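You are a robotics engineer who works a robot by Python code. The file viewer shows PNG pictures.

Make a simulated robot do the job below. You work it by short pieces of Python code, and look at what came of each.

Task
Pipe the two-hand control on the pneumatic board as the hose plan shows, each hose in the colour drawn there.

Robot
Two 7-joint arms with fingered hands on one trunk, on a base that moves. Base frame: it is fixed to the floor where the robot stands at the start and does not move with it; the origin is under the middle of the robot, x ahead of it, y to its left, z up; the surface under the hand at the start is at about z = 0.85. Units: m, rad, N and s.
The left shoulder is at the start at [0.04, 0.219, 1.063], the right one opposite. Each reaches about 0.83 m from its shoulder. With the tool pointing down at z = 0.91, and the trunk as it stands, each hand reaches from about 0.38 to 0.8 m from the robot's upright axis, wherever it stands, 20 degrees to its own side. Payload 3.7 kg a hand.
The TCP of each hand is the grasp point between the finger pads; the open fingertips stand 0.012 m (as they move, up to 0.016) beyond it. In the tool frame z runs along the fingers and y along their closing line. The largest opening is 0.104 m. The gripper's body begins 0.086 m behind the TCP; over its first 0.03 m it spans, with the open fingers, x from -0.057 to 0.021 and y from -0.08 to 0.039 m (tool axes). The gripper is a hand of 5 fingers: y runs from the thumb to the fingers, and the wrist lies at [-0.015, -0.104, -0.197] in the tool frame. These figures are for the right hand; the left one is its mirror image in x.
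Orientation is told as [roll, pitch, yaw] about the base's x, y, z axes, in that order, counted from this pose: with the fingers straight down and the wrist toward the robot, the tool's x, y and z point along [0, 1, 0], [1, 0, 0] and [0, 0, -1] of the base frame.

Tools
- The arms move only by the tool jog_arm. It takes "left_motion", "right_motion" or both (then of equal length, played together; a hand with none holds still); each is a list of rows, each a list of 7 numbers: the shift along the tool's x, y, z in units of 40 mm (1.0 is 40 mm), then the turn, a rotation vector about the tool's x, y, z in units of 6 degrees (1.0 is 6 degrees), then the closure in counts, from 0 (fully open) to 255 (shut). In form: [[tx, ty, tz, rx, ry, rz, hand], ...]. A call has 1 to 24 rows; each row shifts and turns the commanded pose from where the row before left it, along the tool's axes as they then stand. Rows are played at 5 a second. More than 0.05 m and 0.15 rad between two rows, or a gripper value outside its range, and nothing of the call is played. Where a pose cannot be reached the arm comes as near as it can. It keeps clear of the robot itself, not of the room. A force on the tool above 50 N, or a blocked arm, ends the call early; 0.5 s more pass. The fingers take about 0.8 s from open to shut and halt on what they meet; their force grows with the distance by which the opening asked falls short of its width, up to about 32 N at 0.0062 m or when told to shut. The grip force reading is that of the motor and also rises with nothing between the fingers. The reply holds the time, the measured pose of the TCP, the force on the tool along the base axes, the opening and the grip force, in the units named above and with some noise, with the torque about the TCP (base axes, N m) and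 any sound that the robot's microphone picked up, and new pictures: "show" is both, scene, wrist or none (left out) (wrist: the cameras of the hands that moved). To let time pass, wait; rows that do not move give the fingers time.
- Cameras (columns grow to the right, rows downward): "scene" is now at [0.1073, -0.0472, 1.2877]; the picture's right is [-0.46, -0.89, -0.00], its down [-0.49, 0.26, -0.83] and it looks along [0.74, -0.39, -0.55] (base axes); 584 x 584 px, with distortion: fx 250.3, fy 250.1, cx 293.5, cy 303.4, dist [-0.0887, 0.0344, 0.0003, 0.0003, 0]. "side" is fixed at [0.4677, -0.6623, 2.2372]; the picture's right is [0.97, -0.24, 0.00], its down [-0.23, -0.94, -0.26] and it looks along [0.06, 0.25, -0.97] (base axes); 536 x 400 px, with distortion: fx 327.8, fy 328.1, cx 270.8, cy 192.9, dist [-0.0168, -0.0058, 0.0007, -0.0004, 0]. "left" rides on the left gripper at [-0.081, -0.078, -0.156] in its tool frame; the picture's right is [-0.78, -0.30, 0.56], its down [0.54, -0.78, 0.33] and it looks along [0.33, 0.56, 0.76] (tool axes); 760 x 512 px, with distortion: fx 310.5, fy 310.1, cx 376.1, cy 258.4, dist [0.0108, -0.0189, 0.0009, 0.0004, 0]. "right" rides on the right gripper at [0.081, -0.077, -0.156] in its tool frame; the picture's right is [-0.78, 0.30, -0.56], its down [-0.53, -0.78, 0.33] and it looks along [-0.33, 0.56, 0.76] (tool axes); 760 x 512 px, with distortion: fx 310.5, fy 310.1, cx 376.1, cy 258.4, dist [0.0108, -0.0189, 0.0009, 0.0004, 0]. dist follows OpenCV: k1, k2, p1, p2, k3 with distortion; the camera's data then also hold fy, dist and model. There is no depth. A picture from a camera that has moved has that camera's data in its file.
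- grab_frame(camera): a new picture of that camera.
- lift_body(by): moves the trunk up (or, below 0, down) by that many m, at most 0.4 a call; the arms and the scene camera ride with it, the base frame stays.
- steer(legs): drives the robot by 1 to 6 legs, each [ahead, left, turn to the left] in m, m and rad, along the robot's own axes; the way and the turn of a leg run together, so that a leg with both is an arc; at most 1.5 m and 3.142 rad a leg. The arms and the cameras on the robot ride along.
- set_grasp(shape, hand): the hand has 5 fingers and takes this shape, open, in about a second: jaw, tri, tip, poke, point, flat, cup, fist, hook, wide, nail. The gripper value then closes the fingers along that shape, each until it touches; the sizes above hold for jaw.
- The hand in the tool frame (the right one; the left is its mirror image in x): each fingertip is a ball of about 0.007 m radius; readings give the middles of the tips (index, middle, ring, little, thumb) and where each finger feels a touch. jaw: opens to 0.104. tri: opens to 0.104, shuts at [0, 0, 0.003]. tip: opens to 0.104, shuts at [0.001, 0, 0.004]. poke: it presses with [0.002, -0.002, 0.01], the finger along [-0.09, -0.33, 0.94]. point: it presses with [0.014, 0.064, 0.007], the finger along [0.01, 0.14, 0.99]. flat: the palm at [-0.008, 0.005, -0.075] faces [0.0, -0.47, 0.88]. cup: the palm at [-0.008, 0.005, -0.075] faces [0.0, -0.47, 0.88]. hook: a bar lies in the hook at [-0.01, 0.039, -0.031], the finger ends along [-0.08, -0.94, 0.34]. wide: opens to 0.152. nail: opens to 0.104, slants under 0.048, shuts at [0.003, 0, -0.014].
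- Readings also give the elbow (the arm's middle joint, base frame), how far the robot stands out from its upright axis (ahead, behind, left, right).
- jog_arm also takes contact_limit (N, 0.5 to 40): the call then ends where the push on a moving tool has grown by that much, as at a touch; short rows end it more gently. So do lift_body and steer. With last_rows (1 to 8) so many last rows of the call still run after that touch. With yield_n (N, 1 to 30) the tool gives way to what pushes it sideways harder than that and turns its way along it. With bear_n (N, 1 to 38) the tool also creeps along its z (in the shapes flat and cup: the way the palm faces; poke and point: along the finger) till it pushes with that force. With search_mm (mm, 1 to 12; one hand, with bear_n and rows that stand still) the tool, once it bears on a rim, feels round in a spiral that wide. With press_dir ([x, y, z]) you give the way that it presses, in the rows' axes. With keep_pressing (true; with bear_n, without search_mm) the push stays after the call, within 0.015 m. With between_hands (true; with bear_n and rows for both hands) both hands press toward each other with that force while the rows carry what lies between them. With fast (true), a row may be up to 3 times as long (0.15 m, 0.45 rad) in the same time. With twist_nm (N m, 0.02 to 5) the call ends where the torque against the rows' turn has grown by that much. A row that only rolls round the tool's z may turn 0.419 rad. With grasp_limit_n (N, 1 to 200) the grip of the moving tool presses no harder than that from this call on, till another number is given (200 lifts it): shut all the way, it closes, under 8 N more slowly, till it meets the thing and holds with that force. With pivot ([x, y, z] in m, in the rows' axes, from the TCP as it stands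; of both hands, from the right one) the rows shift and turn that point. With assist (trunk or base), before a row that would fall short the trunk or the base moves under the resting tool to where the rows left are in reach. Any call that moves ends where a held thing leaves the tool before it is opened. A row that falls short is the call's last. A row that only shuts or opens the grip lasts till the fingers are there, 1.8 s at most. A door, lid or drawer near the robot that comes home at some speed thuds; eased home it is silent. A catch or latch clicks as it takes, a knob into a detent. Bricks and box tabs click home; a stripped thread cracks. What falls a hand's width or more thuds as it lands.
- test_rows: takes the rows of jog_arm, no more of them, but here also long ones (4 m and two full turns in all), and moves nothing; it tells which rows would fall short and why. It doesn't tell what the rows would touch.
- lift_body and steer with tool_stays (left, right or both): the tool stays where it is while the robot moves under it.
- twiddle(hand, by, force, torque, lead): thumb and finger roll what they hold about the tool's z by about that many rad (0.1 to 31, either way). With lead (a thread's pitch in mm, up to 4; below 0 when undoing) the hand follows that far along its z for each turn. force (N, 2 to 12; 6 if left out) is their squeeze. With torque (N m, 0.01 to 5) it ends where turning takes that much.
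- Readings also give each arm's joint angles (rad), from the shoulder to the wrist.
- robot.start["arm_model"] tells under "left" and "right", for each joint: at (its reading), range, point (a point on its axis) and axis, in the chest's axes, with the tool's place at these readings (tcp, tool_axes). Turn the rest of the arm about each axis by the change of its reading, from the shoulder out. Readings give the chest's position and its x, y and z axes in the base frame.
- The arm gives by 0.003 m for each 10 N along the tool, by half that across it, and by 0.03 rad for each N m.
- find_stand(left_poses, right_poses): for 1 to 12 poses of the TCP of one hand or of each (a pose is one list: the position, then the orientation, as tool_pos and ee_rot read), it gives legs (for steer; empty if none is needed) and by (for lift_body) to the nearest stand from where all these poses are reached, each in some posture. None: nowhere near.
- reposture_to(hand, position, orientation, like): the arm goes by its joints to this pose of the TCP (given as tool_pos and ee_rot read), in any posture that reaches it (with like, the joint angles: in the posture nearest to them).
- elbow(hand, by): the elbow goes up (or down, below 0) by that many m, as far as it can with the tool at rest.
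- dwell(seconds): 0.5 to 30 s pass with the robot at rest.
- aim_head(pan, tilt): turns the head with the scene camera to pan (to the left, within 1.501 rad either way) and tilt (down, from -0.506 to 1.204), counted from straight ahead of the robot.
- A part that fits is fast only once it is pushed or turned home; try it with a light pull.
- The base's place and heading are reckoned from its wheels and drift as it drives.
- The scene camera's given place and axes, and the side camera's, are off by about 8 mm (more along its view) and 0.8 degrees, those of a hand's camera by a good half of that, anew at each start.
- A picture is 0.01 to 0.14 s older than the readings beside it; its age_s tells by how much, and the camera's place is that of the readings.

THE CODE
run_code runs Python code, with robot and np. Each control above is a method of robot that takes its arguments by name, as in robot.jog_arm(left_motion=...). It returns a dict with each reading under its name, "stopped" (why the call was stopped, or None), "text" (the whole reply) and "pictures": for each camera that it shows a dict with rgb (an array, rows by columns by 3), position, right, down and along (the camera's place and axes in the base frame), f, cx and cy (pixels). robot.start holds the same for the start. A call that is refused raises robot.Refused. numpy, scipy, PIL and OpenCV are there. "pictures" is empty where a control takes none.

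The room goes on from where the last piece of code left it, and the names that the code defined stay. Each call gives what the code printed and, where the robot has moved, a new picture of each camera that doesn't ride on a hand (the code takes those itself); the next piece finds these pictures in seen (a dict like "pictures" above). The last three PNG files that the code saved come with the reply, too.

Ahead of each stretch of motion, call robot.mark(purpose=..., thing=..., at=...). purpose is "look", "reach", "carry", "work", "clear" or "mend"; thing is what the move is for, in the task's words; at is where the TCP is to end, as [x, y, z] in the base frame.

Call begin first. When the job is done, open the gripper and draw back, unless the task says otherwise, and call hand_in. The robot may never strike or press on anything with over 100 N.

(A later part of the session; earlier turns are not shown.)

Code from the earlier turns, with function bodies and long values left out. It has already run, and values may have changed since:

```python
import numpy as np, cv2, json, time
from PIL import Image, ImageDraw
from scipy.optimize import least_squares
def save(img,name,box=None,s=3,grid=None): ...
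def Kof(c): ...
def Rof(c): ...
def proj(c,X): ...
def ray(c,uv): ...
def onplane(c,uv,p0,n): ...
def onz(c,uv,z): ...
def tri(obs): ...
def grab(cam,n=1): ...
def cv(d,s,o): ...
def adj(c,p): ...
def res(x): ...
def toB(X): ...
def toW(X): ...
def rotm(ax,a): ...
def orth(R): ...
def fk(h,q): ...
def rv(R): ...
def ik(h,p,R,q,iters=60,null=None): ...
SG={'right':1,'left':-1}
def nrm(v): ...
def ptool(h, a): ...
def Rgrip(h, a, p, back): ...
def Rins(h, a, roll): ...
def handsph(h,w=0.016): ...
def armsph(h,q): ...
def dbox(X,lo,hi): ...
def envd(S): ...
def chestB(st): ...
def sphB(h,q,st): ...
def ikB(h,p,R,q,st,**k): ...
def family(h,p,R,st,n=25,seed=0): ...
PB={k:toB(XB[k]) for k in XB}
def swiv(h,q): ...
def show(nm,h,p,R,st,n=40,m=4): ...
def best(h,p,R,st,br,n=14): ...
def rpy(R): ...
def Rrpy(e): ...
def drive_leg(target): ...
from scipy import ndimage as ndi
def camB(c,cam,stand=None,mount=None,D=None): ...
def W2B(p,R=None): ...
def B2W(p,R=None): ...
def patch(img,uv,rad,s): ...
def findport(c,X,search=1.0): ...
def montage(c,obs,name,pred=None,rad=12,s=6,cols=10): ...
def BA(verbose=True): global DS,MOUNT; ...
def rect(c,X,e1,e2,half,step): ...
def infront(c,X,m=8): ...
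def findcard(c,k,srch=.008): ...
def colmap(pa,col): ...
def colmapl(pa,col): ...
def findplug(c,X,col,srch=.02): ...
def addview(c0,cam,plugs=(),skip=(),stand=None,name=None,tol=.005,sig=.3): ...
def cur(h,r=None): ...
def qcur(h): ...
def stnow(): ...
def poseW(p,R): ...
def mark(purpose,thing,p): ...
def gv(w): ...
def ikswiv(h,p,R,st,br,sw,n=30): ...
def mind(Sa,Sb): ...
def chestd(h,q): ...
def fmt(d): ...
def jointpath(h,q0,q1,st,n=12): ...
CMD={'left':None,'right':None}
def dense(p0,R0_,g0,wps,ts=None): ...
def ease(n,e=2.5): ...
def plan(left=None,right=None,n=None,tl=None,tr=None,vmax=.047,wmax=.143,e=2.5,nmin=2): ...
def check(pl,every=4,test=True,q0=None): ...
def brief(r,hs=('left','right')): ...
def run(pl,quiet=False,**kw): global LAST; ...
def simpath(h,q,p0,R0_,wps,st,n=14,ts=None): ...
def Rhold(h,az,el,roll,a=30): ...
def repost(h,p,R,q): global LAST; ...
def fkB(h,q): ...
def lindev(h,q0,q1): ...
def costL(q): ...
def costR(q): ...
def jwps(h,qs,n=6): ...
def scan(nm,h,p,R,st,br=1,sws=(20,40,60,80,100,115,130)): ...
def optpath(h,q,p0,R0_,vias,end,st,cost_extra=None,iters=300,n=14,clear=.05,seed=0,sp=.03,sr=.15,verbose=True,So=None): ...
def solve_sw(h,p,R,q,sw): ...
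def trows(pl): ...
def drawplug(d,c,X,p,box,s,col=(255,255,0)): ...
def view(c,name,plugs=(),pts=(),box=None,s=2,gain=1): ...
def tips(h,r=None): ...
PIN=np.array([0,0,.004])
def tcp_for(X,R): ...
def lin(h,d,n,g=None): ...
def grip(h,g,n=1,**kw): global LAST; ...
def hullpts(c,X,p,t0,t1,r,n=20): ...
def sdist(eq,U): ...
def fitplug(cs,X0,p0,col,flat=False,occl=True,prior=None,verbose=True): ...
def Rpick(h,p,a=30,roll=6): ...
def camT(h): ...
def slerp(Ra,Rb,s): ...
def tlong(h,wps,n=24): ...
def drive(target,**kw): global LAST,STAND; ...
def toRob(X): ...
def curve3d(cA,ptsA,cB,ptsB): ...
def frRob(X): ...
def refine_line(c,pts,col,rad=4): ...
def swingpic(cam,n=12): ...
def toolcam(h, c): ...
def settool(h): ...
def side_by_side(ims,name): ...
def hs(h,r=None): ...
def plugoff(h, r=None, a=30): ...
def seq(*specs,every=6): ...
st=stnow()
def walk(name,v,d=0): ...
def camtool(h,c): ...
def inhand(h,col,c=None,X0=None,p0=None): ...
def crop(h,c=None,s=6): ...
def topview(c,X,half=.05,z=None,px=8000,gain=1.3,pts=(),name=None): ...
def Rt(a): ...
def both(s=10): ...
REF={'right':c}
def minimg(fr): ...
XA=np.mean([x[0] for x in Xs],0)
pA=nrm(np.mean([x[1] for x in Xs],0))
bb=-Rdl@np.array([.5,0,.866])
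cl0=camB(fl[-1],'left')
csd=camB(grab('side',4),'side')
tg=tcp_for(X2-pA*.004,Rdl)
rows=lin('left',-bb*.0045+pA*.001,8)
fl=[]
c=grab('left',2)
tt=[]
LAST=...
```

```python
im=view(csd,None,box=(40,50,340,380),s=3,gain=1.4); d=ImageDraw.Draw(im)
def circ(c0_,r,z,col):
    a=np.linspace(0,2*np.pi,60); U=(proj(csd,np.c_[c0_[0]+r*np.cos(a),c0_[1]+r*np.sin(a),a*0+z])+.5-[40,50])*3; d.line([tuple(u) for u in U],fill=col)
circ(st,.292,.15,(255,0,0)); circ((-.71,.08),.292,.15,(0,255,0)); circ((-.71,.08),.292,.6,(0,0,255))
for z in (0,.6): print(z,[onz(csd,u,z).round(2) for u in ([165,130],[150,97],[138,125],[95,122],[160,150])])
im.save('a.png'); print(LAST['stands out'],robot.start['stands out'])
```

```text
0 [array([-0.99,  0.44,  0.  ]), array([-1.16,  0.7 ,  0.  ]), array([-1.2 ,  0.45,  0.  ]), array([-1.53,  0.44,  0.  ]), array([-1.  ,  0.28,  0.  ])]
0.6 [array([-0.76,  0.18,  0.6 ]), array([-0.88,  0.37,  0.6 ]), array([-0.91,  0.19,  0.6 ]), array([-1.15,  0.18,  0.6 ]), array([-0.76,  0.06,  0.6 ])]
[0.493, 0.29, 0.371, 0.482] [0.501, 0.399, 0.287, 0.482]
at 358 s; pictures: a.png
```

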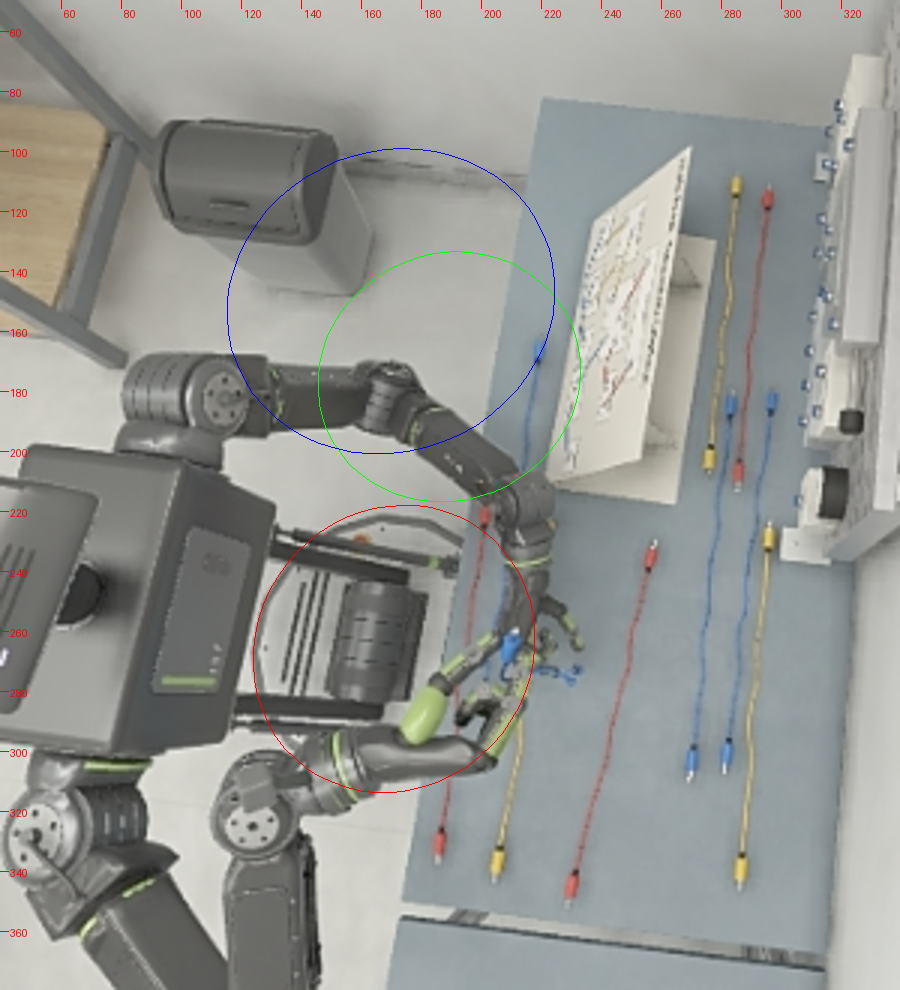

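```python
st=stnow(); t_,Rc=chestB(st); S2=(-.705,.07,0.,st[3]); off=np.array([st[0]-S2[0],st[1]-S2[1],0])
settool('left'); settool('right'); pL,RL=CMD['left']; pR,RR=CMD['right']
RiL=Rins('left',30,33); RiR=Rins('right',29,35)
cL=np.array([-.10,.265,1.21]); cR=np.array([-.10,-.04,1.21])
for sw in (26,45,60,75):
    q=solve_sw('left',pL,RL,qcur('left'),sw); S=sphB('left',q,st); print(sw,q.round(2),'elbow z %.3f'%(Rc@fk('left',q)[2][3]+t_)[2],fmt(envd(S)))
    wl=[(np.array([-.25,-.49,1.07]),slerp(RL,RiL,.25)),(np.array([-.19,-.42,1.18]),slerp(RL,RiL,.7)),(cL+off,RiL)]
    q1,L,w=simpath('left',q,pL,RL,wl,st); print('     ->',q1.round(2),'sw %.0f'%swiv('left',q1),fmt(w))
wr=[(np.array([-.2,-.6,1.3]),slerp(RR,RiR,.55)),(cR+off,RiR)]
q1,L,w=simpath('right',qcur('right'),pR,RR,wr,st); print('R    ->',q1.round(2),'sw %.0f'%swiv('right',q1),fmt(w))
```

```text
26 [ 0.37  0.29 -0.45  1.82 -1.89  1.18  1.13] elbow z 0.953 card 0.039 gus 0.080 board 0.265 table 0.080 wall 0.345
     -> [ 1.67  0.58 -1.16  1.43 -1.96  1.85 -0.55] sw 71 card 0.051 gus 0.090 board 0.111 table 0.083 wall 0.217 chest 0.099 -err -0.000 lim 0.046 j6 1.324
45 [ 0.52  0.5  -0.73  1.82 -1.74  0.92  1.21] elbow z 0.992 card 0.038 gus 0.073 board 0.264 table 0.080 wall 0.345
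     -> [ 1.68  0.59 -1.16  1.43 -1.96  1.85 -0.55] sw 72 card 0.051 gus 0.090 board 0.111 table 0.115 wall 0.217 chest 0.137 -err -0.000 lim 0.042 j6 1.071
60 [ 0.69  0.63 -0.98  1.82 -1.61  0.72  1.24] elbow z 1.033 card 0.038 gus 0.071 board 0.263 table 0.080 wall 0.345
     -> [ 1.74  0.6  -1.26  1.43 -1.89  1.8  -0.53] sw 76 card 0.051 gus 0.095 board 0.111 table 0.122 wall 0.217 chest 0.160 -err -0.000 lim 0.122 j6 0.872
75 [ 0.93  0.71 -1.31  1.82 -1.44  0.5   1.22] elbow z 1.084 card 0.038 gus 0.075 board 0.263 table 0.080 wall 0.345
     -> [ 1.85  0.62 -1.44  1.43 -1.78  1.7  -0.5 ] sw 85 card 0.051 gus 0.095 board 0.111 table 0.122 wall 0.217 chest 0.162 -err -0.000 lim 0.241 j6 0.656
R    -> [ 1.73  0.43 -1.24  1.37 -1.89  1.82 -0.41] sw 77 card 0.344 gus 0.451 board 0.299 table 0.341 wall 0.214 chest 0.130 -err -0.000 lim 0.191 j6 1.291
at 358 s; pictures: none, as the robot has not moved
```

```python
RiL=Rins('left',30,36); RiR=Rins('right',29,36)
cL=np.array([-.09,.265,1.15]); cR=np.array([-.09,-.04,1.15])
wl=[(np.array([-.245,-.49,1.04]),slerp(RL,RiL,.25)),(np.array([-.17,-.42,1.12]),slerp(RL,RiL,.65)),(cL+off,RiL)]
wr=[(np.array([-.19,-.6,1.27]),slerp(RR,RiR,.55)),(cR+off,RiR)]
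pl=plan(left=wl,right=wr,n=22); Q=check(pl,4)
print('hose span',np.linalg.norm(pl['left']['P']-pl['right']['P'],axis=1).round(3))
for h,c_,R,k in (('left',cL,RiL,'L1'),('right',cR,RiR,'P1')):
    q1,L,w=simpath(h,Q[h],c_,R,[(tcp_for(PB[k]+[-.045,0,.03],R),R),(tcp_for(PB[k]+[-.035,0,0],R),R)],S2); print(h,q1.round(2),'sw %.0f'%swiv(h,q1),fmt(w))
for y in np.linspace(st[1],S2[1],7):
    s_=(st[0],y,0,st[3]); print('%.2f'%y,[fmt({k:v for k,v in envd(sphB(h,Q[h],s_)).items() if k in('card','board')}) for h in Q])
```

```text
rows 22
   4 l [-0.25 -0.51  1.01] [ 0.61  0.37 -0.5   1.87 -1.83  1.43  1.1 ] sw 33
   4 r [-0.24 -0.55  1.38] [ 1.73  0.73 -1.05  2.21 -2.28  1.34 -0.47] sw 76
   8 l [-0.23 -0.47  1.07] [ 0.91  0.41 -0.58  1.81 -1.74  1.71  0.89] sw 39
   8 r [-0.22 -0.58  1.32] [ 1.71  0.74 -1.09  2.16 -2.18  1.48 -0.4 ] sw 77
   12 l [-0.19 -0.44  1.11] [ 1.17  0.41 -0.7   1.62 -1.77  1.9   0.49] sw 46
   12 r [-0.19 -0.6   1.27] [ 1.68  0.7  -1.14  2.04 -2.1   1.58 -0.35] sw 77
   16 l [-0.15 -0.4   1.13] [ 1.34  0.45 -0.83  1.5  -1.91  1.95  0.02] sw 54
   16 r [-0.16 -0.62  1.22] [ 1.65  0.63 -1.2   1.83 -2.03  1.66 -0.34] sw 77
   20 l [-0.11 -0.34  1.15] [ 1.43  0.55 -0.96  1.48 -2.07  1.87 -0.46] sw 61
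   20 r [-0.11 -0.63  1.16] [ 1.62  0.5  -1.25  1.52 -1.97  1.71 -0.37] sw 77
   22 l [-0.1  -0.32  1.15] [ 1.44  0.58 -0.98  1.48 -2.11  1.82 -0.57] sw 63
   22 r [-0.1  -0.63  1.15] [ 1.61  0.46 -1.26  1.42 -1.96  1.72 -0.39] sw 77
left card 0.032 gus 0.081 board 0.101 table 0.082 wall 0.207 other 0.167 chest 0.089 -err -0.000 lim 0.054
right card 0.330 gus 0.424 board 0.296 table 0.281 wall 0.204 other 0.167 chest 0.130 -err -0.000 lim 0.288
['every row is in reach']
hose span [0.473 0.464 0.439 0.404 0.372 0.343 0.318 0.297 0.278 0.261 0.247 0.237 0.229 0.225 0.225 0.229 0.236 0.246 0.258 0.273 0.289 0.301 0.305]
left [ 1.2   0.51 -1.09  1.24 -2.28  1.44 -0.64] sw 66 card 0.094 gus 0.202 board 0.034 table 0.114 wall 0.108 chest 0.154 -err -0.000 lim 0.210 j6 1.441
right [ 1.37  0.33 -1.39  1.14 -2.13  1.38 -0.45] sw 79 card 0.017 gus 0.110 board 0.029 table 0.115 wall 0.136 chest 0.134 -err -0.000 lim 0.312 j6 1.375
-0.52 ['card 0.034 board 0.100', 'card 0.338 board 0.298']
-0.42 ['card 0.031 board 0.100', 'card 0.245 board 0.209']
-0.32 ['card 0.029 board 0.100', 'card 0.159 board 0.133']
-0.22 ['card 0.028 board 0.100', 'card 0.074 board 0.101']
-0.13 ['card 0.026 board 0.100', 'card 0.032 board 0.101']
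-0.03 ['card 0.054 board 0.100', 'card 0.031 board 0.101']
0.07 ['card 0.136 board 0.100', 'card 0.029 board 0.101']
at 358 s; pictures: scene, side
```

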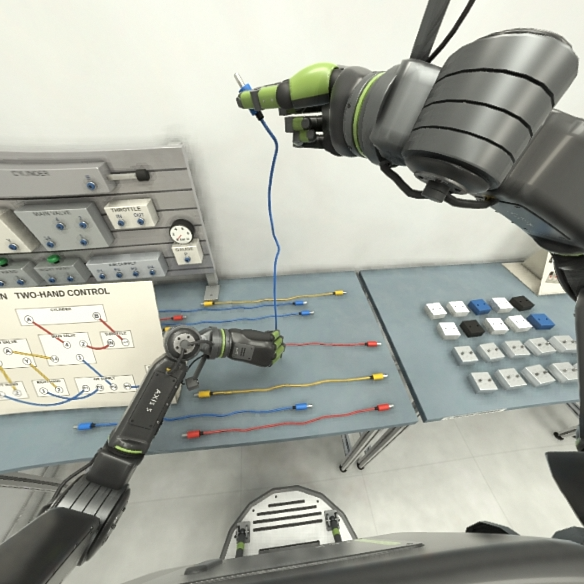

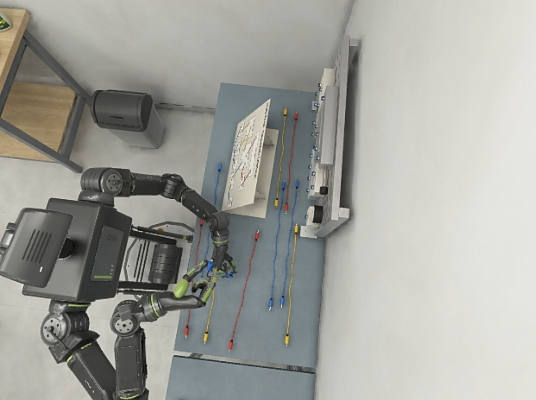

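```python
RcL=Rhold('left',-4,-4,42); RcR=Rhold('right',4,-2,38,29)
cL=np.array([-.08,.26,1.185]); cR=np.array([-.08,-.04,1.185])
wl=[(np.array([-.245,-.495,1.05]),slerp(RL,RcL,.22)),(np.array([-.165,-.43,1.14]),slerp(RL,RcL,.62)),(cL+off,RcL)]
wr=[(np.array([-.19,-.6,1.29]),slerp(RR,RcR,.55)),(cR+off,RcR)]
pl=plan(left=wl,right=wr,n=22); Q=check(pl,0)
print([fmt({k:v for k,v in envd(sphB(h,Q[h],(st[0],-.13,0,st[3]))).items() if k in('card','board')}) for h in Q])
if 'every row' in trows(pl):
    mark('carry','blue hose',cR+off)
    run(pl); print(hs('left'),plugoff('left')); print(hs('right'),plugoff('right'))
    side_by_side([crop('left',grab('left'),5),crop('right',grab('right'),5)],'a.png')
```

```text
rows 22
left card 0.040 gus 0.082 board 0.092 table 0.082 wall 0.179 other 0.171 chest 0.089 -err -0.000 lim 0.051
right card 0.340 gus 0.442 board 0.293 table 0.316 wall 0.184 other 0.171 chest 0.130 -err -0.000 lim 0.285
['every row is in reach']
['card 0.063 board 0.090', 'card 0.068 board 0.092']
  ! left joints allow a turn about the tool's z of: [1.92, -1.047]
  ! right joints allow a turn about the tool's z of: [1.745, -2.269]
l p [ -94.9 -328.6 1186.8] F [ 0.   0.  -0.7] T [-0.    0.01 -0.01] w 0.0104 gf 3 q [ 1.66  0.6  -1.18  1.3  -1.82  1.72 -0.65] sw 71 dev [-1.8 -0.6  1.8] 0.3deg
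r p [ -96.4 -626.1 1184.8] F [-0.2  0.2  0.7] T [0.01 0.04 0.  ] w 0.0058 gf 3 q [ 1.69  0.43 -1.25  1.3  -1.87  1.74 -0.52] sw 76 dev [-3.3  1.8 -0.2] 0.5deg
w 10.4 gf 3.3 idx [-0.9 12.   3.9] th [ -1.  -13.4   2.7] touch [[-1.2, 6.9, 3.7], None, None, None, [-0.7, -8.2, 0.2]] -0.0026470965172279066
w 5.8 gf 3.0 idx [ 1.1 10.8  4.5] th [  0.6 -12.6   3.3] touch [[0.9, 7.5, 3.8], None, None, None, [-0.6, -6.9, 4.1]] 0.0008904934419378618
at 365 s; pictures: scene, side, a.png
```

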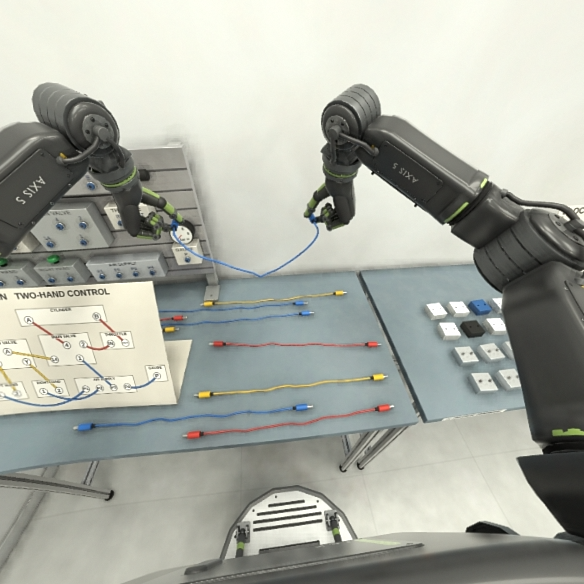

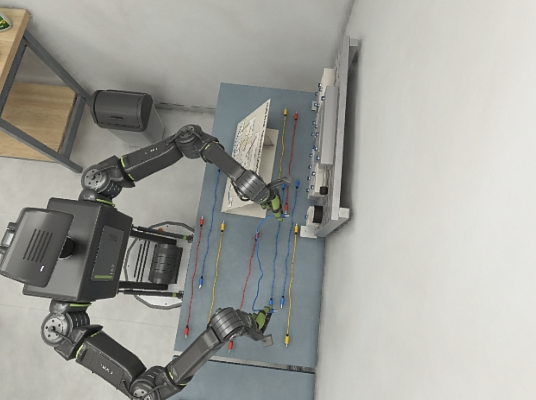

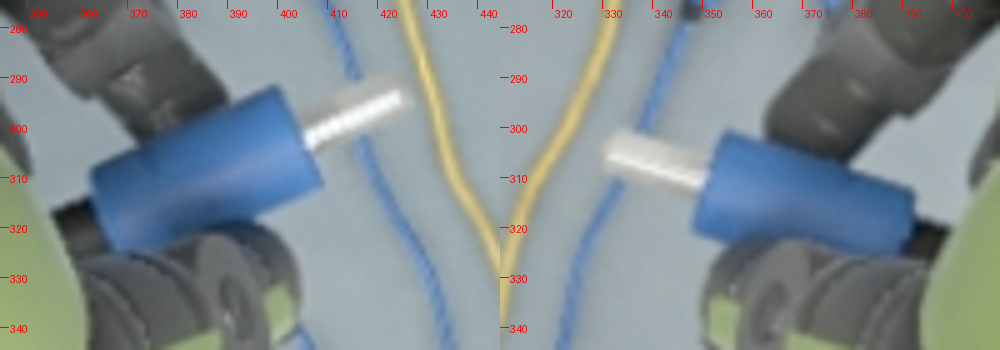

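```python
cL_=grab('left',2); cR_=grab('right',2); cl=camB(cL_,'left'); cr=camB(cR_,'right'); cs=camB(grab('scene',2),'scene')
TL=toolcam('left',cL_); TR=toolcam('right',cR_)
XL=TL[0]+TL[1]@PIN; XR=TR[0]+TR[1]@PIN
def zoom(c,X,plugs=(),r=25,s=9,gain=1.4,pts=()):
    u=proj(c,X)[0].round(); return view(c,None,plugs=plugs,pts=pts,box=(u[0]-r,u[1]-r,u[0]+r,u[1]+r),s=s,gain=gain)
print(proj(cr,XL),proj(cl,XR))
side_by_side([view(cl,None,s=1.25),view(cr,None,s=1.25)],'a.png')
side_by_side([zoom(cr,XL),zoom(cs,XL),zoom(cl,XR),zoom(cs,XR)],'b.png')
```

```text
[[223.044 676.566]] [[509.397 650.449]]
at 365 s; pictures: a.png, b.png
```

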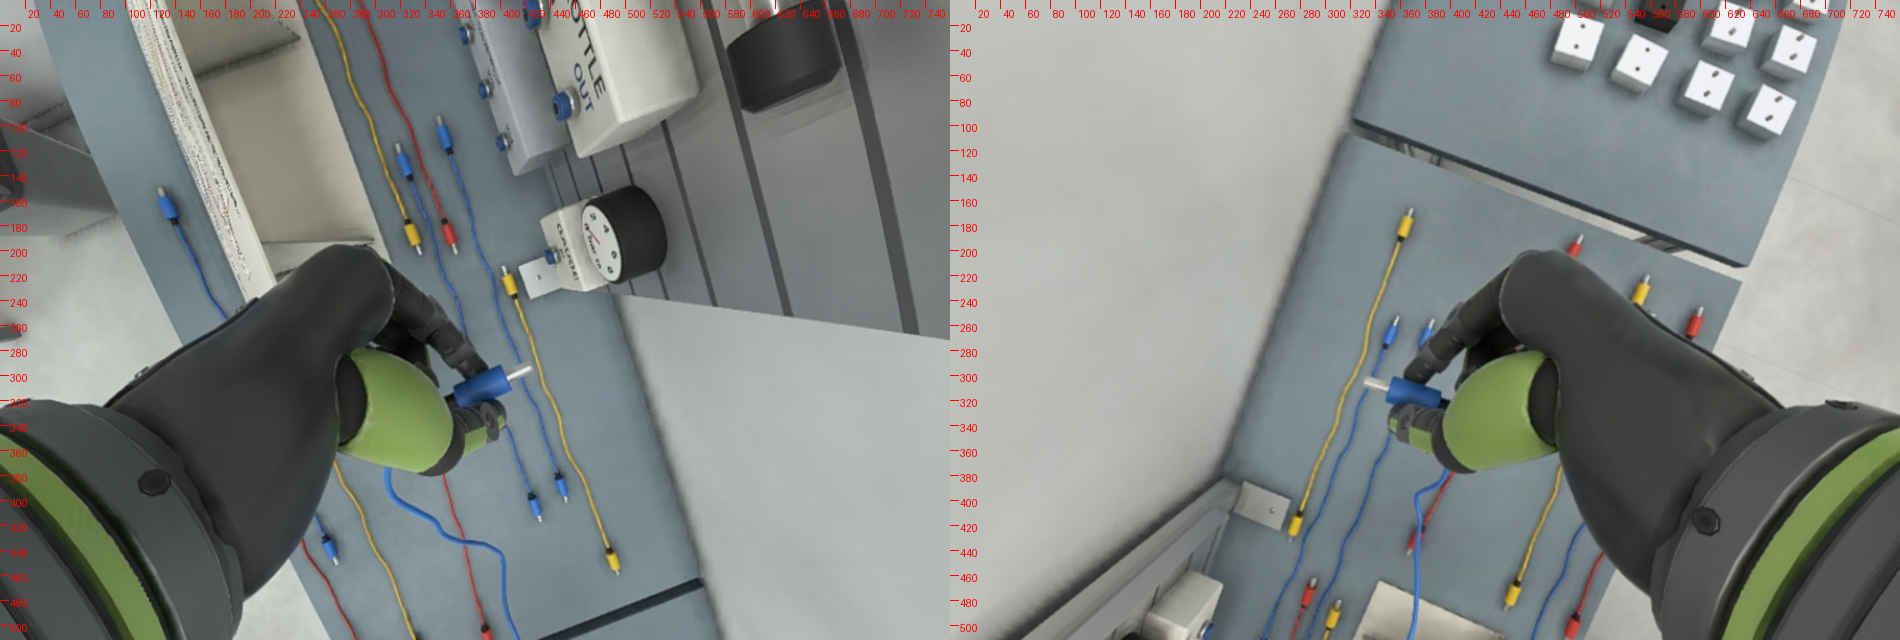

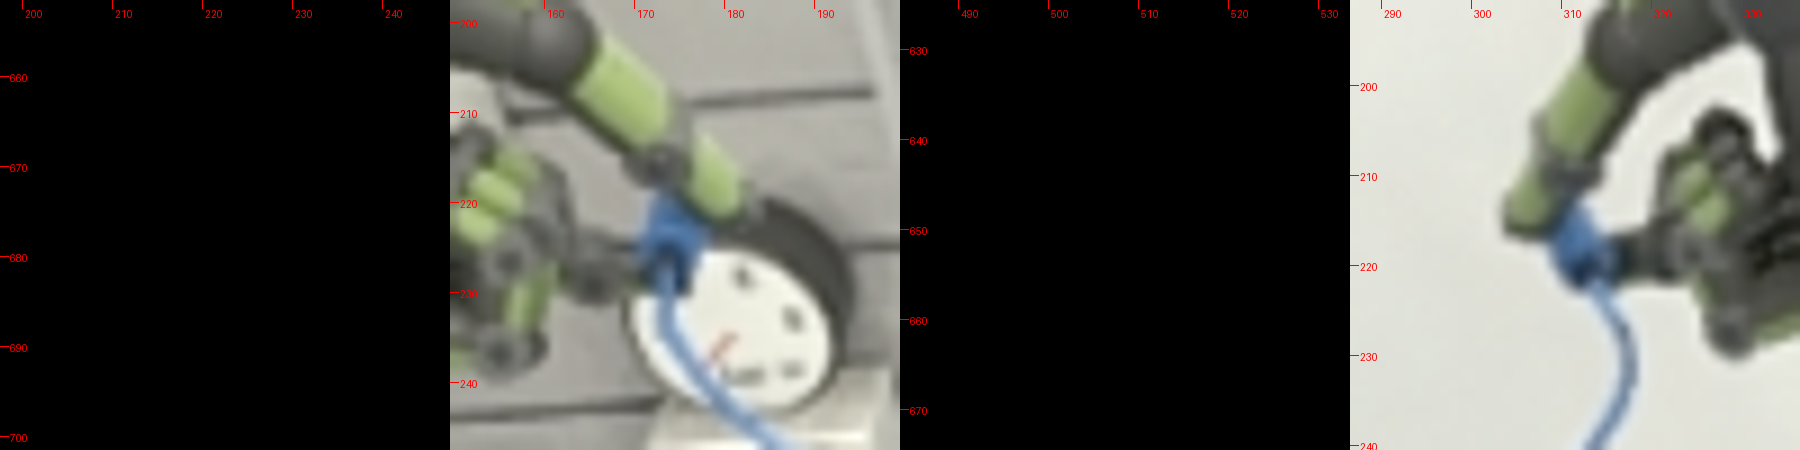

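```python
src7='''
DIM=dict(r=.0065,h=.0125,nr=.003,nl=.012,br=.0038,bl=.007)
def hullv(c,X,p,t0,t1,r,n=40):
    from scipy.spatial import ConvexHull
    e1=nrm(np.cross(p,X-c['position'])); e2=np.cross(p,e1); a=np.linspace(0,2*np.pi,n,endpoint=False)
    ring=r*(np.outer(np.cos(a),e1)+np.outer(np.sin(a),e2)); P=proj(c,np.vstack([X+t0*p+ring,X+t1*p+ring])); H=ConvexHull(P)
    return P[H.vertices],H.equations
def contour(V,ds=1.):
    W=np.vstack([V,V[:1]]); L=np.r_[0,np.cumsum(np.linalg.norm(np.diff(W,axis=0),axis=1))]; s=np.arange(0,L[-1],ds)
    f=lambda s:np.c_[np.interp(s%L[-1],L,W[:,0]),np.interp(s%L[-1],L,W[:,1])]
    t=f(s+1.2)-f(s-1.2); straight=np.linalg.norm(t,axis=1)/2.4; t/=np.linalg.norm(t,axis=1)[:,None]; n=np.c_[t[:,1],-t[:,0]]; U=f(s)
    n*=np.sign(((U-V.mean(0))*n).sum(1))[:,None]
    t2=np.linalg.norm(f(s+2.2)-f(s-2.2),axis=1)/4.4
    return U,n,t2
def samp(img,U): return np.stack([ndi.map_coordinates(img[...,k],[U[...,1],U[...,0]],order=1,mode='nearest') for k in range(3)],-1)
HUE={'b':.22,'r':.2,'y':.17}
def edgepts(c,X,p,col,part,w,D):
    img=c['rgb']; hb=hullv(c,X,p,-D['h'],D['h'],D['r']); hn=hullv(c,X,p,D['h'],D['h']+D['nl'],D['nr']); ho=hullv(c,X,p,-D['h']-D['bl'],-D['h'],D['br'])
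    U,n,stt=contour((hb if part=='body' else hn)[0]); k=stt>.9
    if part=='body': k&=(sdist(hn[1],U+n*1.5)>1.2)&(sdist(ho[1],U+n*1.5)>.8)
    else: k&=sdist(hb[1],U)>2
    U,n=U[k],n[k]
    if len(U)==0: return U,np.zeros(0)
    g=np.arange(-w,w+.01,.25); P=samp(img,U[:,None]+n[:,None]*g[None,:,None]); fg=P[:,:2].mean(1); bg=P[:,-2:].mean(1); d=fg-bg; nd=np.linalg.norm(d,axis=1)
    if part=='body':
        hf=colmap(fg,col); hg=colmap(bg,col); ok=(hf>HUE[col])&(hg<hf*.6)&(nd>25)&(bg.max(1)>c.get('dark',75))
        # mix of the two colours, measured across the plug's own brightness
        u=fg/np.linalg.norm(fg,axis=1)[:,None]; dd=bg-u*(bg*u).sum(1)[:,None]; al=1-(P*dd[:,None]).sum(2)/((dd*dd).sum(1)[:,None]+1e-6); ok&=np.linalg.norm(dd,axis=1)>14
    else:
        al=((P-bg[:,None])*d[:,None]).sum(2)/(nd[:,None]**2+1e-6); ok=nd>22
    e=np.clip(al,0,1).mean(1)*(g[-1]-g[0]+.25)+g[0]-.125; ok&=(np.abs(e)<w-.9)
    return (U+n*e[:,None])[ok],np.ones(ok.sum())
def edgefit(cs,X,p,col,prior=None,nip=.4,fitdim=False,ws=(5,4,3,2.6,2.6),verbose=True):
    X=np.array(X,float); p=nrm(p); D=dict(DIM)
    for w in ws:
        E=[(c,edgepts(c,X,p,col,'body',w,D)[0],edgepts(c,X,p,col,'nip',min(w,2.6),D)[0] if nip and w<=3 else np.zeros((0,2))) for c in cs]
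        e1=nrm(np.cross(p,[.1,.2,1]) if abs(p[2])<.8 else np.cross(p,[1,.1,.1])); e2=np.cross(p,e1); X0,p0,D0=X,p,dict(D)
        def pose(x):
            Dn=dict(D0)
            if fitdim and w<=3:
                for i,k in enumerate(('r','h','nr','nl')): Dn[k]=D0[k]+x[5+i]*.001
            return X0+x[:3]*.001,nrm(p0+x[3]*.05*e1+x[4]*.05*e2),Dn
        def f(x):
            X,p,D=pose(x); r=[]
            for c,Ub,Un in E:
                if len(Ub): r.append(sdist(hullv(c,X,p,-D['h'],D['h'],D['r'])[1],Ub))
                if len(Un): r.append(nip*sdist(hullv(c,X,p,D['h'],D['h']+D['nl'],D['nr'])[1],Un))
            r=np.concatenate(r) if r else np.zeros(0); r=np.sign(r)*.3*np.sqrt(np.log1p((r/.3)**2)) if w<=3 else np.sign(r)*np.sqrt(np.log1p(r**2))
            return np.r_[r,np.ravel(prior(X,p)) if prior else [],x*(.15 if w>3 else .02)]
        s=least_squares(f,np.zeros(9),max_nfev=12,diff_step=None,x_scale=1); X,p,D=pose(s.x)
    if verbose: print('edge',(X*1000).round(1),p.round(3),'n',[(len(a),len(b)) for _,a,b in E],'rms %.2f'%np.sqrt(np.mean(s.fun**2)),{k:round(v*1000,2) for k,v in D.items()} if fitdim else '')
    return X,p,E
def showfit(c,X,p,E=None,r=(55,40),s=5,gain=1.3,pts=(),ctr=None):
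    u=proj(c,X if ctr is None else ctr)[0].round(); box=np.array([u[0]-r[0],u[1]-r[1],u[0]+r[0],u[1]+r[1]]); im=view(c,None,pts=pts,box=box,s=s,gain=gain); d=ImageDraw.Draw(im); D=DIM
    for t0,t1,rr in ((-D['h'],D['h'],D['r']),(D['h'],D['h']+D['nl'],D['nr']),(-D['h']-D['bl'],-D['h'],D['br'])):
        V=(hullv(c,X,p,t0,t1,rr)[0]+.5-box[:2])*s; d.line([tuple(v) for v in np.vstack([V,V[:1]])],fill=(255,255,0))
    if E is not None:
        for v in (np.vstack(E[1:])+.5-box[:2])*s: d.rectangle([v[0]-.6,v[1]-.6,v[0]+.6,v[1]+.6],fill=(255,0,0))
    return im
'''
open('lib7.py','w').write(src7); exec(src7)
X,p,E=edgefit([cl0,camB(fl[-1],'left')],XA,pA,'b',prior=lambda X,p:np.r_[(X-np.array([-.2521,-.527,.9348]))*3000,(p-pA)*30],fitdim=True)
ims=[showfit(e[0],X,p,e) for e in E]
X,p,E=edgefit([camB(fl[-1],'left')],XA,pA,'b',fitdim=False); ims.append(showfit(E[0][0],X,p,E[0]))
X,p,E=edgefit([cl0],XA,pA,'b',fitdim=False)
side_by_side(ims,'a.png')
```

```text
edge [-252.1 -527.   934.8] [-0.033  0.025 -0.999] n [(69, 30), (4, 7)] rms 0.14 {'r': np.float64(6.64), 'h': np.float64(12.26), 'nr': np.float64(2.64), 'nl': np.float64(12.53), 'br': 3.8, 'bl': 7.0}
edge [-251.  -524.2  935.3] [-0.077  0.1   -0.992] n [(80, 38)] rms 0.15 
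edge [-254.  -523.2  934.4] [-0.052  0.061 -0.997] n [(70, 31)] rms 0.14
at 365 s; pictures: a.png
```

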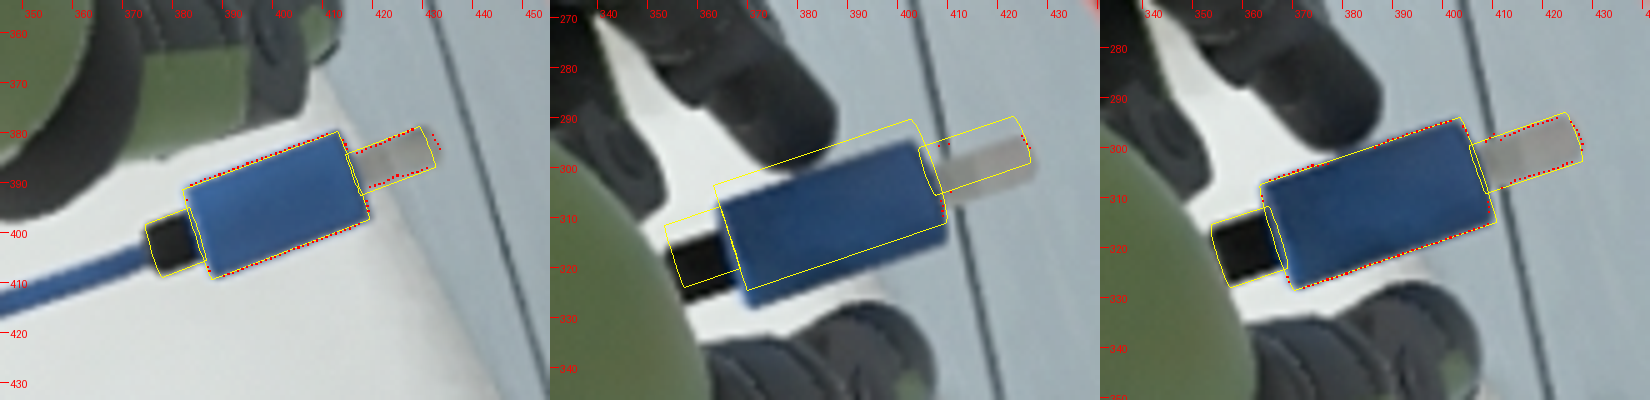

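```python
DIM.update(r=.00655,h=.0124,nr=.0027,nl=.0128)
def inh(h,col,c,X0=None,p0=None,dprior=None,verbose=True):
    ct=camtool(h,c); X0=np.array([0,0,.004]) if X0 is None else X0; p0=ptool(h,30) if p0 is None else p0
    X,p=fitplug([ct],X0,p0,col,prior=lambda X,p:np.r_[(X-ct['position'])@nrm(X0-ct['position'])*3000-np.linalg.norm(X0-ct['position'])*3000,(p-p0)@nrm(X0-ct['position'])*60],verbose=False)
    X,p,E=edgefit([ct],X,p,col,prior=dprior,verbose=False,ws=(4,3,2.6,2.6))
    if verbose: print('  inh',h[0],(X*1000).round(1),'a %.1f yaw %.1f'%(np.degrees(np.arctan2(p[2],p[0]*SG[h])),np.degrees(np.arcsin(p[1]))),'tip',((X+p*.0252)*1000).round(1),'dist %.1f'%(np.linalg.norm(X-ct['position'])*1000),'n',len(E[0][1]),len(E[0][2]))
    return X,p,showfit(ct,X,p,E[0],ctr=[0,0,.004])
R_=[inh('left','b',fl[-1]),inh('left','b',REF['left']),inh('left','b',cL_),inh('right','b',REF['right']),inh('right','b',cR_)]
ims=[np.array(r[2]) for r in R_]; ims.append(ims[0]*0)
Image.fromarray(np.vstack([np.hstack(ims[:3]),np.hstack(ims[3:])])).save('a.png')
ims=[]
for (X,p,_),T in ((R_[2],TL),(R_[4],TR)): ims.append(showfit(cs,T[0]+T[1]@X,T[1]@p,r=(18,18),s=20))
side_by_side(ims,'b.png')
```

```text
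inh l [-5.  -1.6  1.2] a 28.7 yaw -0.4 tip [-27.1  -1.8  13.3] dist 187.2 n 79 38
  inh l [-5.5 -0.9  1.3] a 25.9 yaw -3.6 tip [-28.1  -2.5  12.3] dist 187.4 n 41 39
  inh l [-5.3 -1.1 -0.1] a 20.9 yaw 2.7 tip [-28.8   0.1   8.9] dist 186.3 n 43 38
  inh r [-6.   9.  18.6] a 25.9 yaw -4.5 tip [16.6  7.  29.6] dist 213.2 n 10 35
  inh r [-0.  -0.1  2.4] a 30.8 yaw -0.2 tip [21.6 -0.2 15.3] dist 193.8 n 36 32
at 365 s; pictures: a.png, b.png
```

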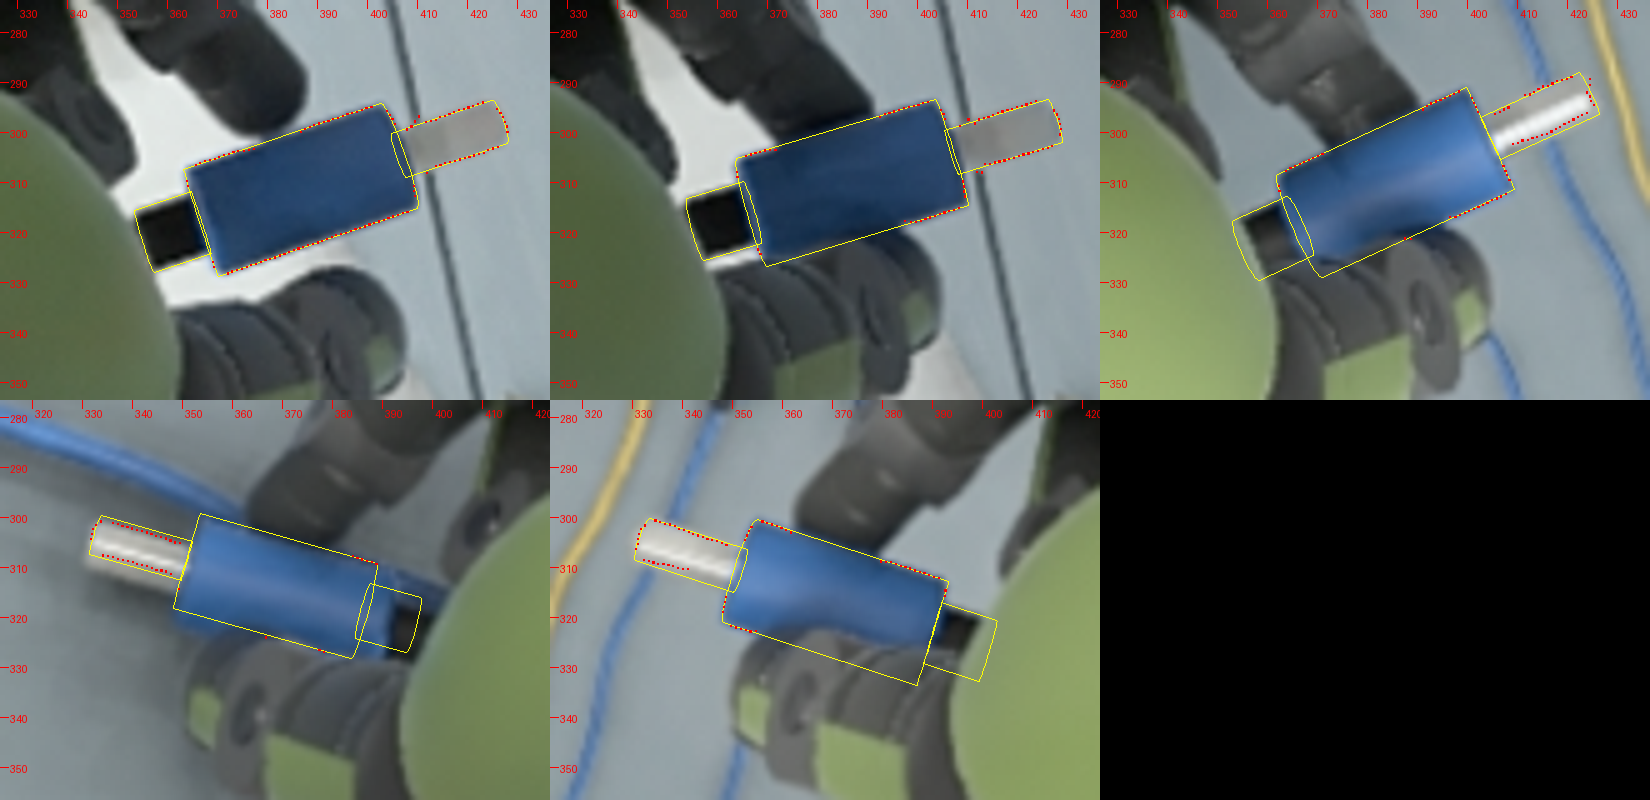

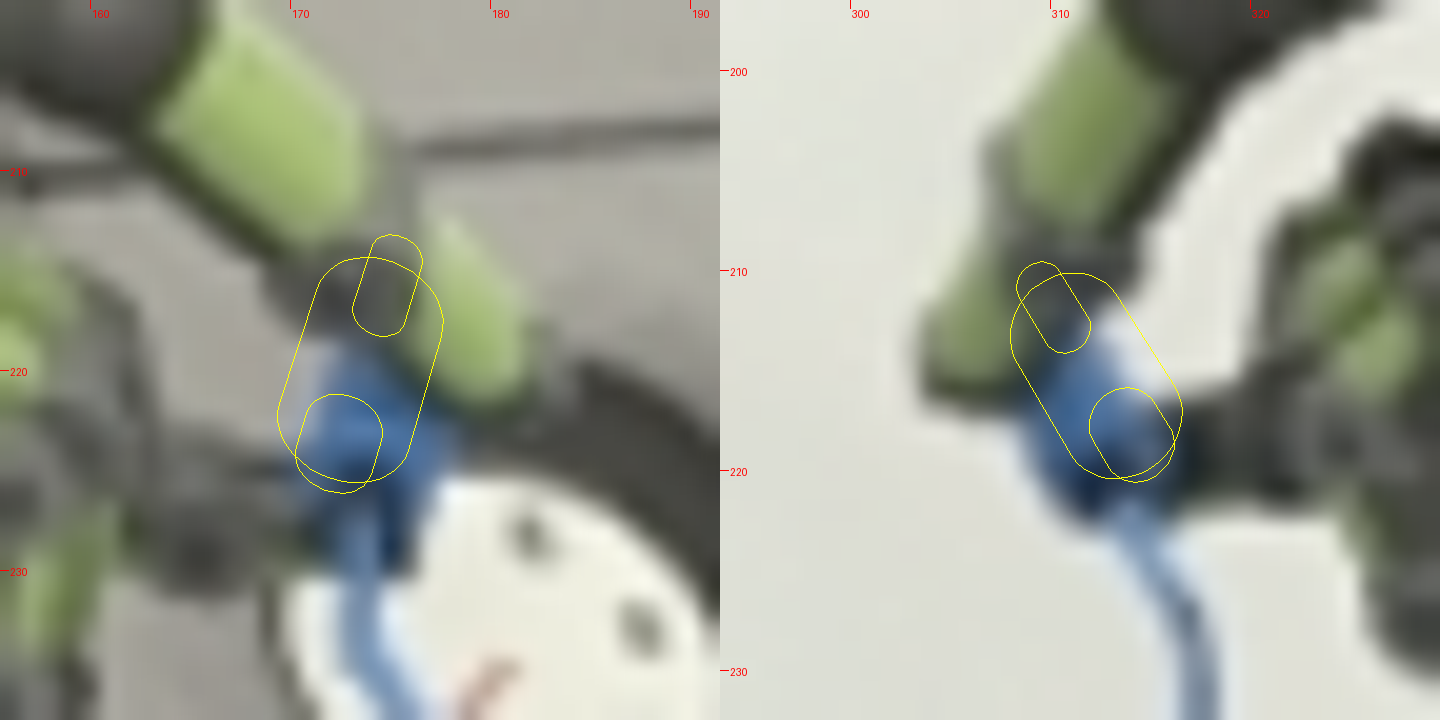

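```python
mark('carry','blue hose',cR)
drive((-.705,.07,0.))
LAST=robot.aim_head(pan=0.05,tilt=0.62)
cL_=grab('left',2); cR_=grab('right',2); cS_=grab('scene',2)
print(hs('left'),plugoff('left')); print(hs('right'),plugoff('right'))
vs=[addview(cL_,'left',tol=.008),addview(cR_,'right',tol=.008),addview(cS_,'scene',tol=.012)]
print([list(v['obs']) for v in vs])
e=BA()
Image.fromarray(np.vstack([v['m'] for v in vs if 'm' in v])).save('a.png')
side_by_side([view(cL_,None,s=1.25),view(cR_,None,s=1.25)],'b.png')
view(cS_,'c.png',box=(150,130,450,360),s=5)
```

```text
stand [-0.702  0.085 -0.005  1.232] None
w 10.8 gf 3.2 idx [-0.9 12.   3.9] th [ -0.2 -11.7   3.9] touch [[-0.8, 6.9, 2.0], None, None, None, [0.0, -6.0, 1.2]] -0.004340056819707643
w 5.8 gf 2.6 idx [ 1.1 10.8  4.5] th [  0.6 -12.6   3.3] touch [[1.1, 6.9, 3.8], None, None, None, [-0.3, -6.9, 4.2]] 0.0007055151857625144
[[], ['CB', 'M4', 'M2', 'M1', 'M14', 'TI', 'TO'], ['CA', 'M4', 'M1', 'M14', 'AA', 'AX', 'AY', 'TO', 'L1', 'P1', 'P2', 'P3', 'P4', 'GP', 'cA', 'cB', 'c4', 'c2', 'c1', 'cIN', 'cOUT', 'cAA', 'cX', 'cY', 'cL1', 'cP4', 'cP']]
left [ 0.8  0.4  2.4 -5.9 -4.7  2.7]
right [ 0.5 -0.3 -0.2  0.6  6.8 -1. ]
scene [  0.8  -7.6   1.3  -3.1  -2.7 -10.9]
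side [ 5.2 -4.5 -1.6 -5.6 12.   9.3]
stands [[0.0, 0.0, 0.0], [-0.1, -0.4, 0.9], [-1.0, -0.5, -1.4], [-1.4, 0.5, -0.7], [-0.4, -1.6, -0.1]]
rms [('side', 0.21), ('left', 0.07), ('right', 0.16), ('scene', 0.08), ('left', 0.09), ('right', 0.1), ('scene', 0.1), ('right', 0.13), ('right', 0.11), ('right', 0.06), ('scene', 0.08), ('scene', 0.11), ('right', 0.13), ('right', 5.15), ('scene', 0.12)]
at 371 s; pictures: scene, side, a.png, b.png, c.png
```

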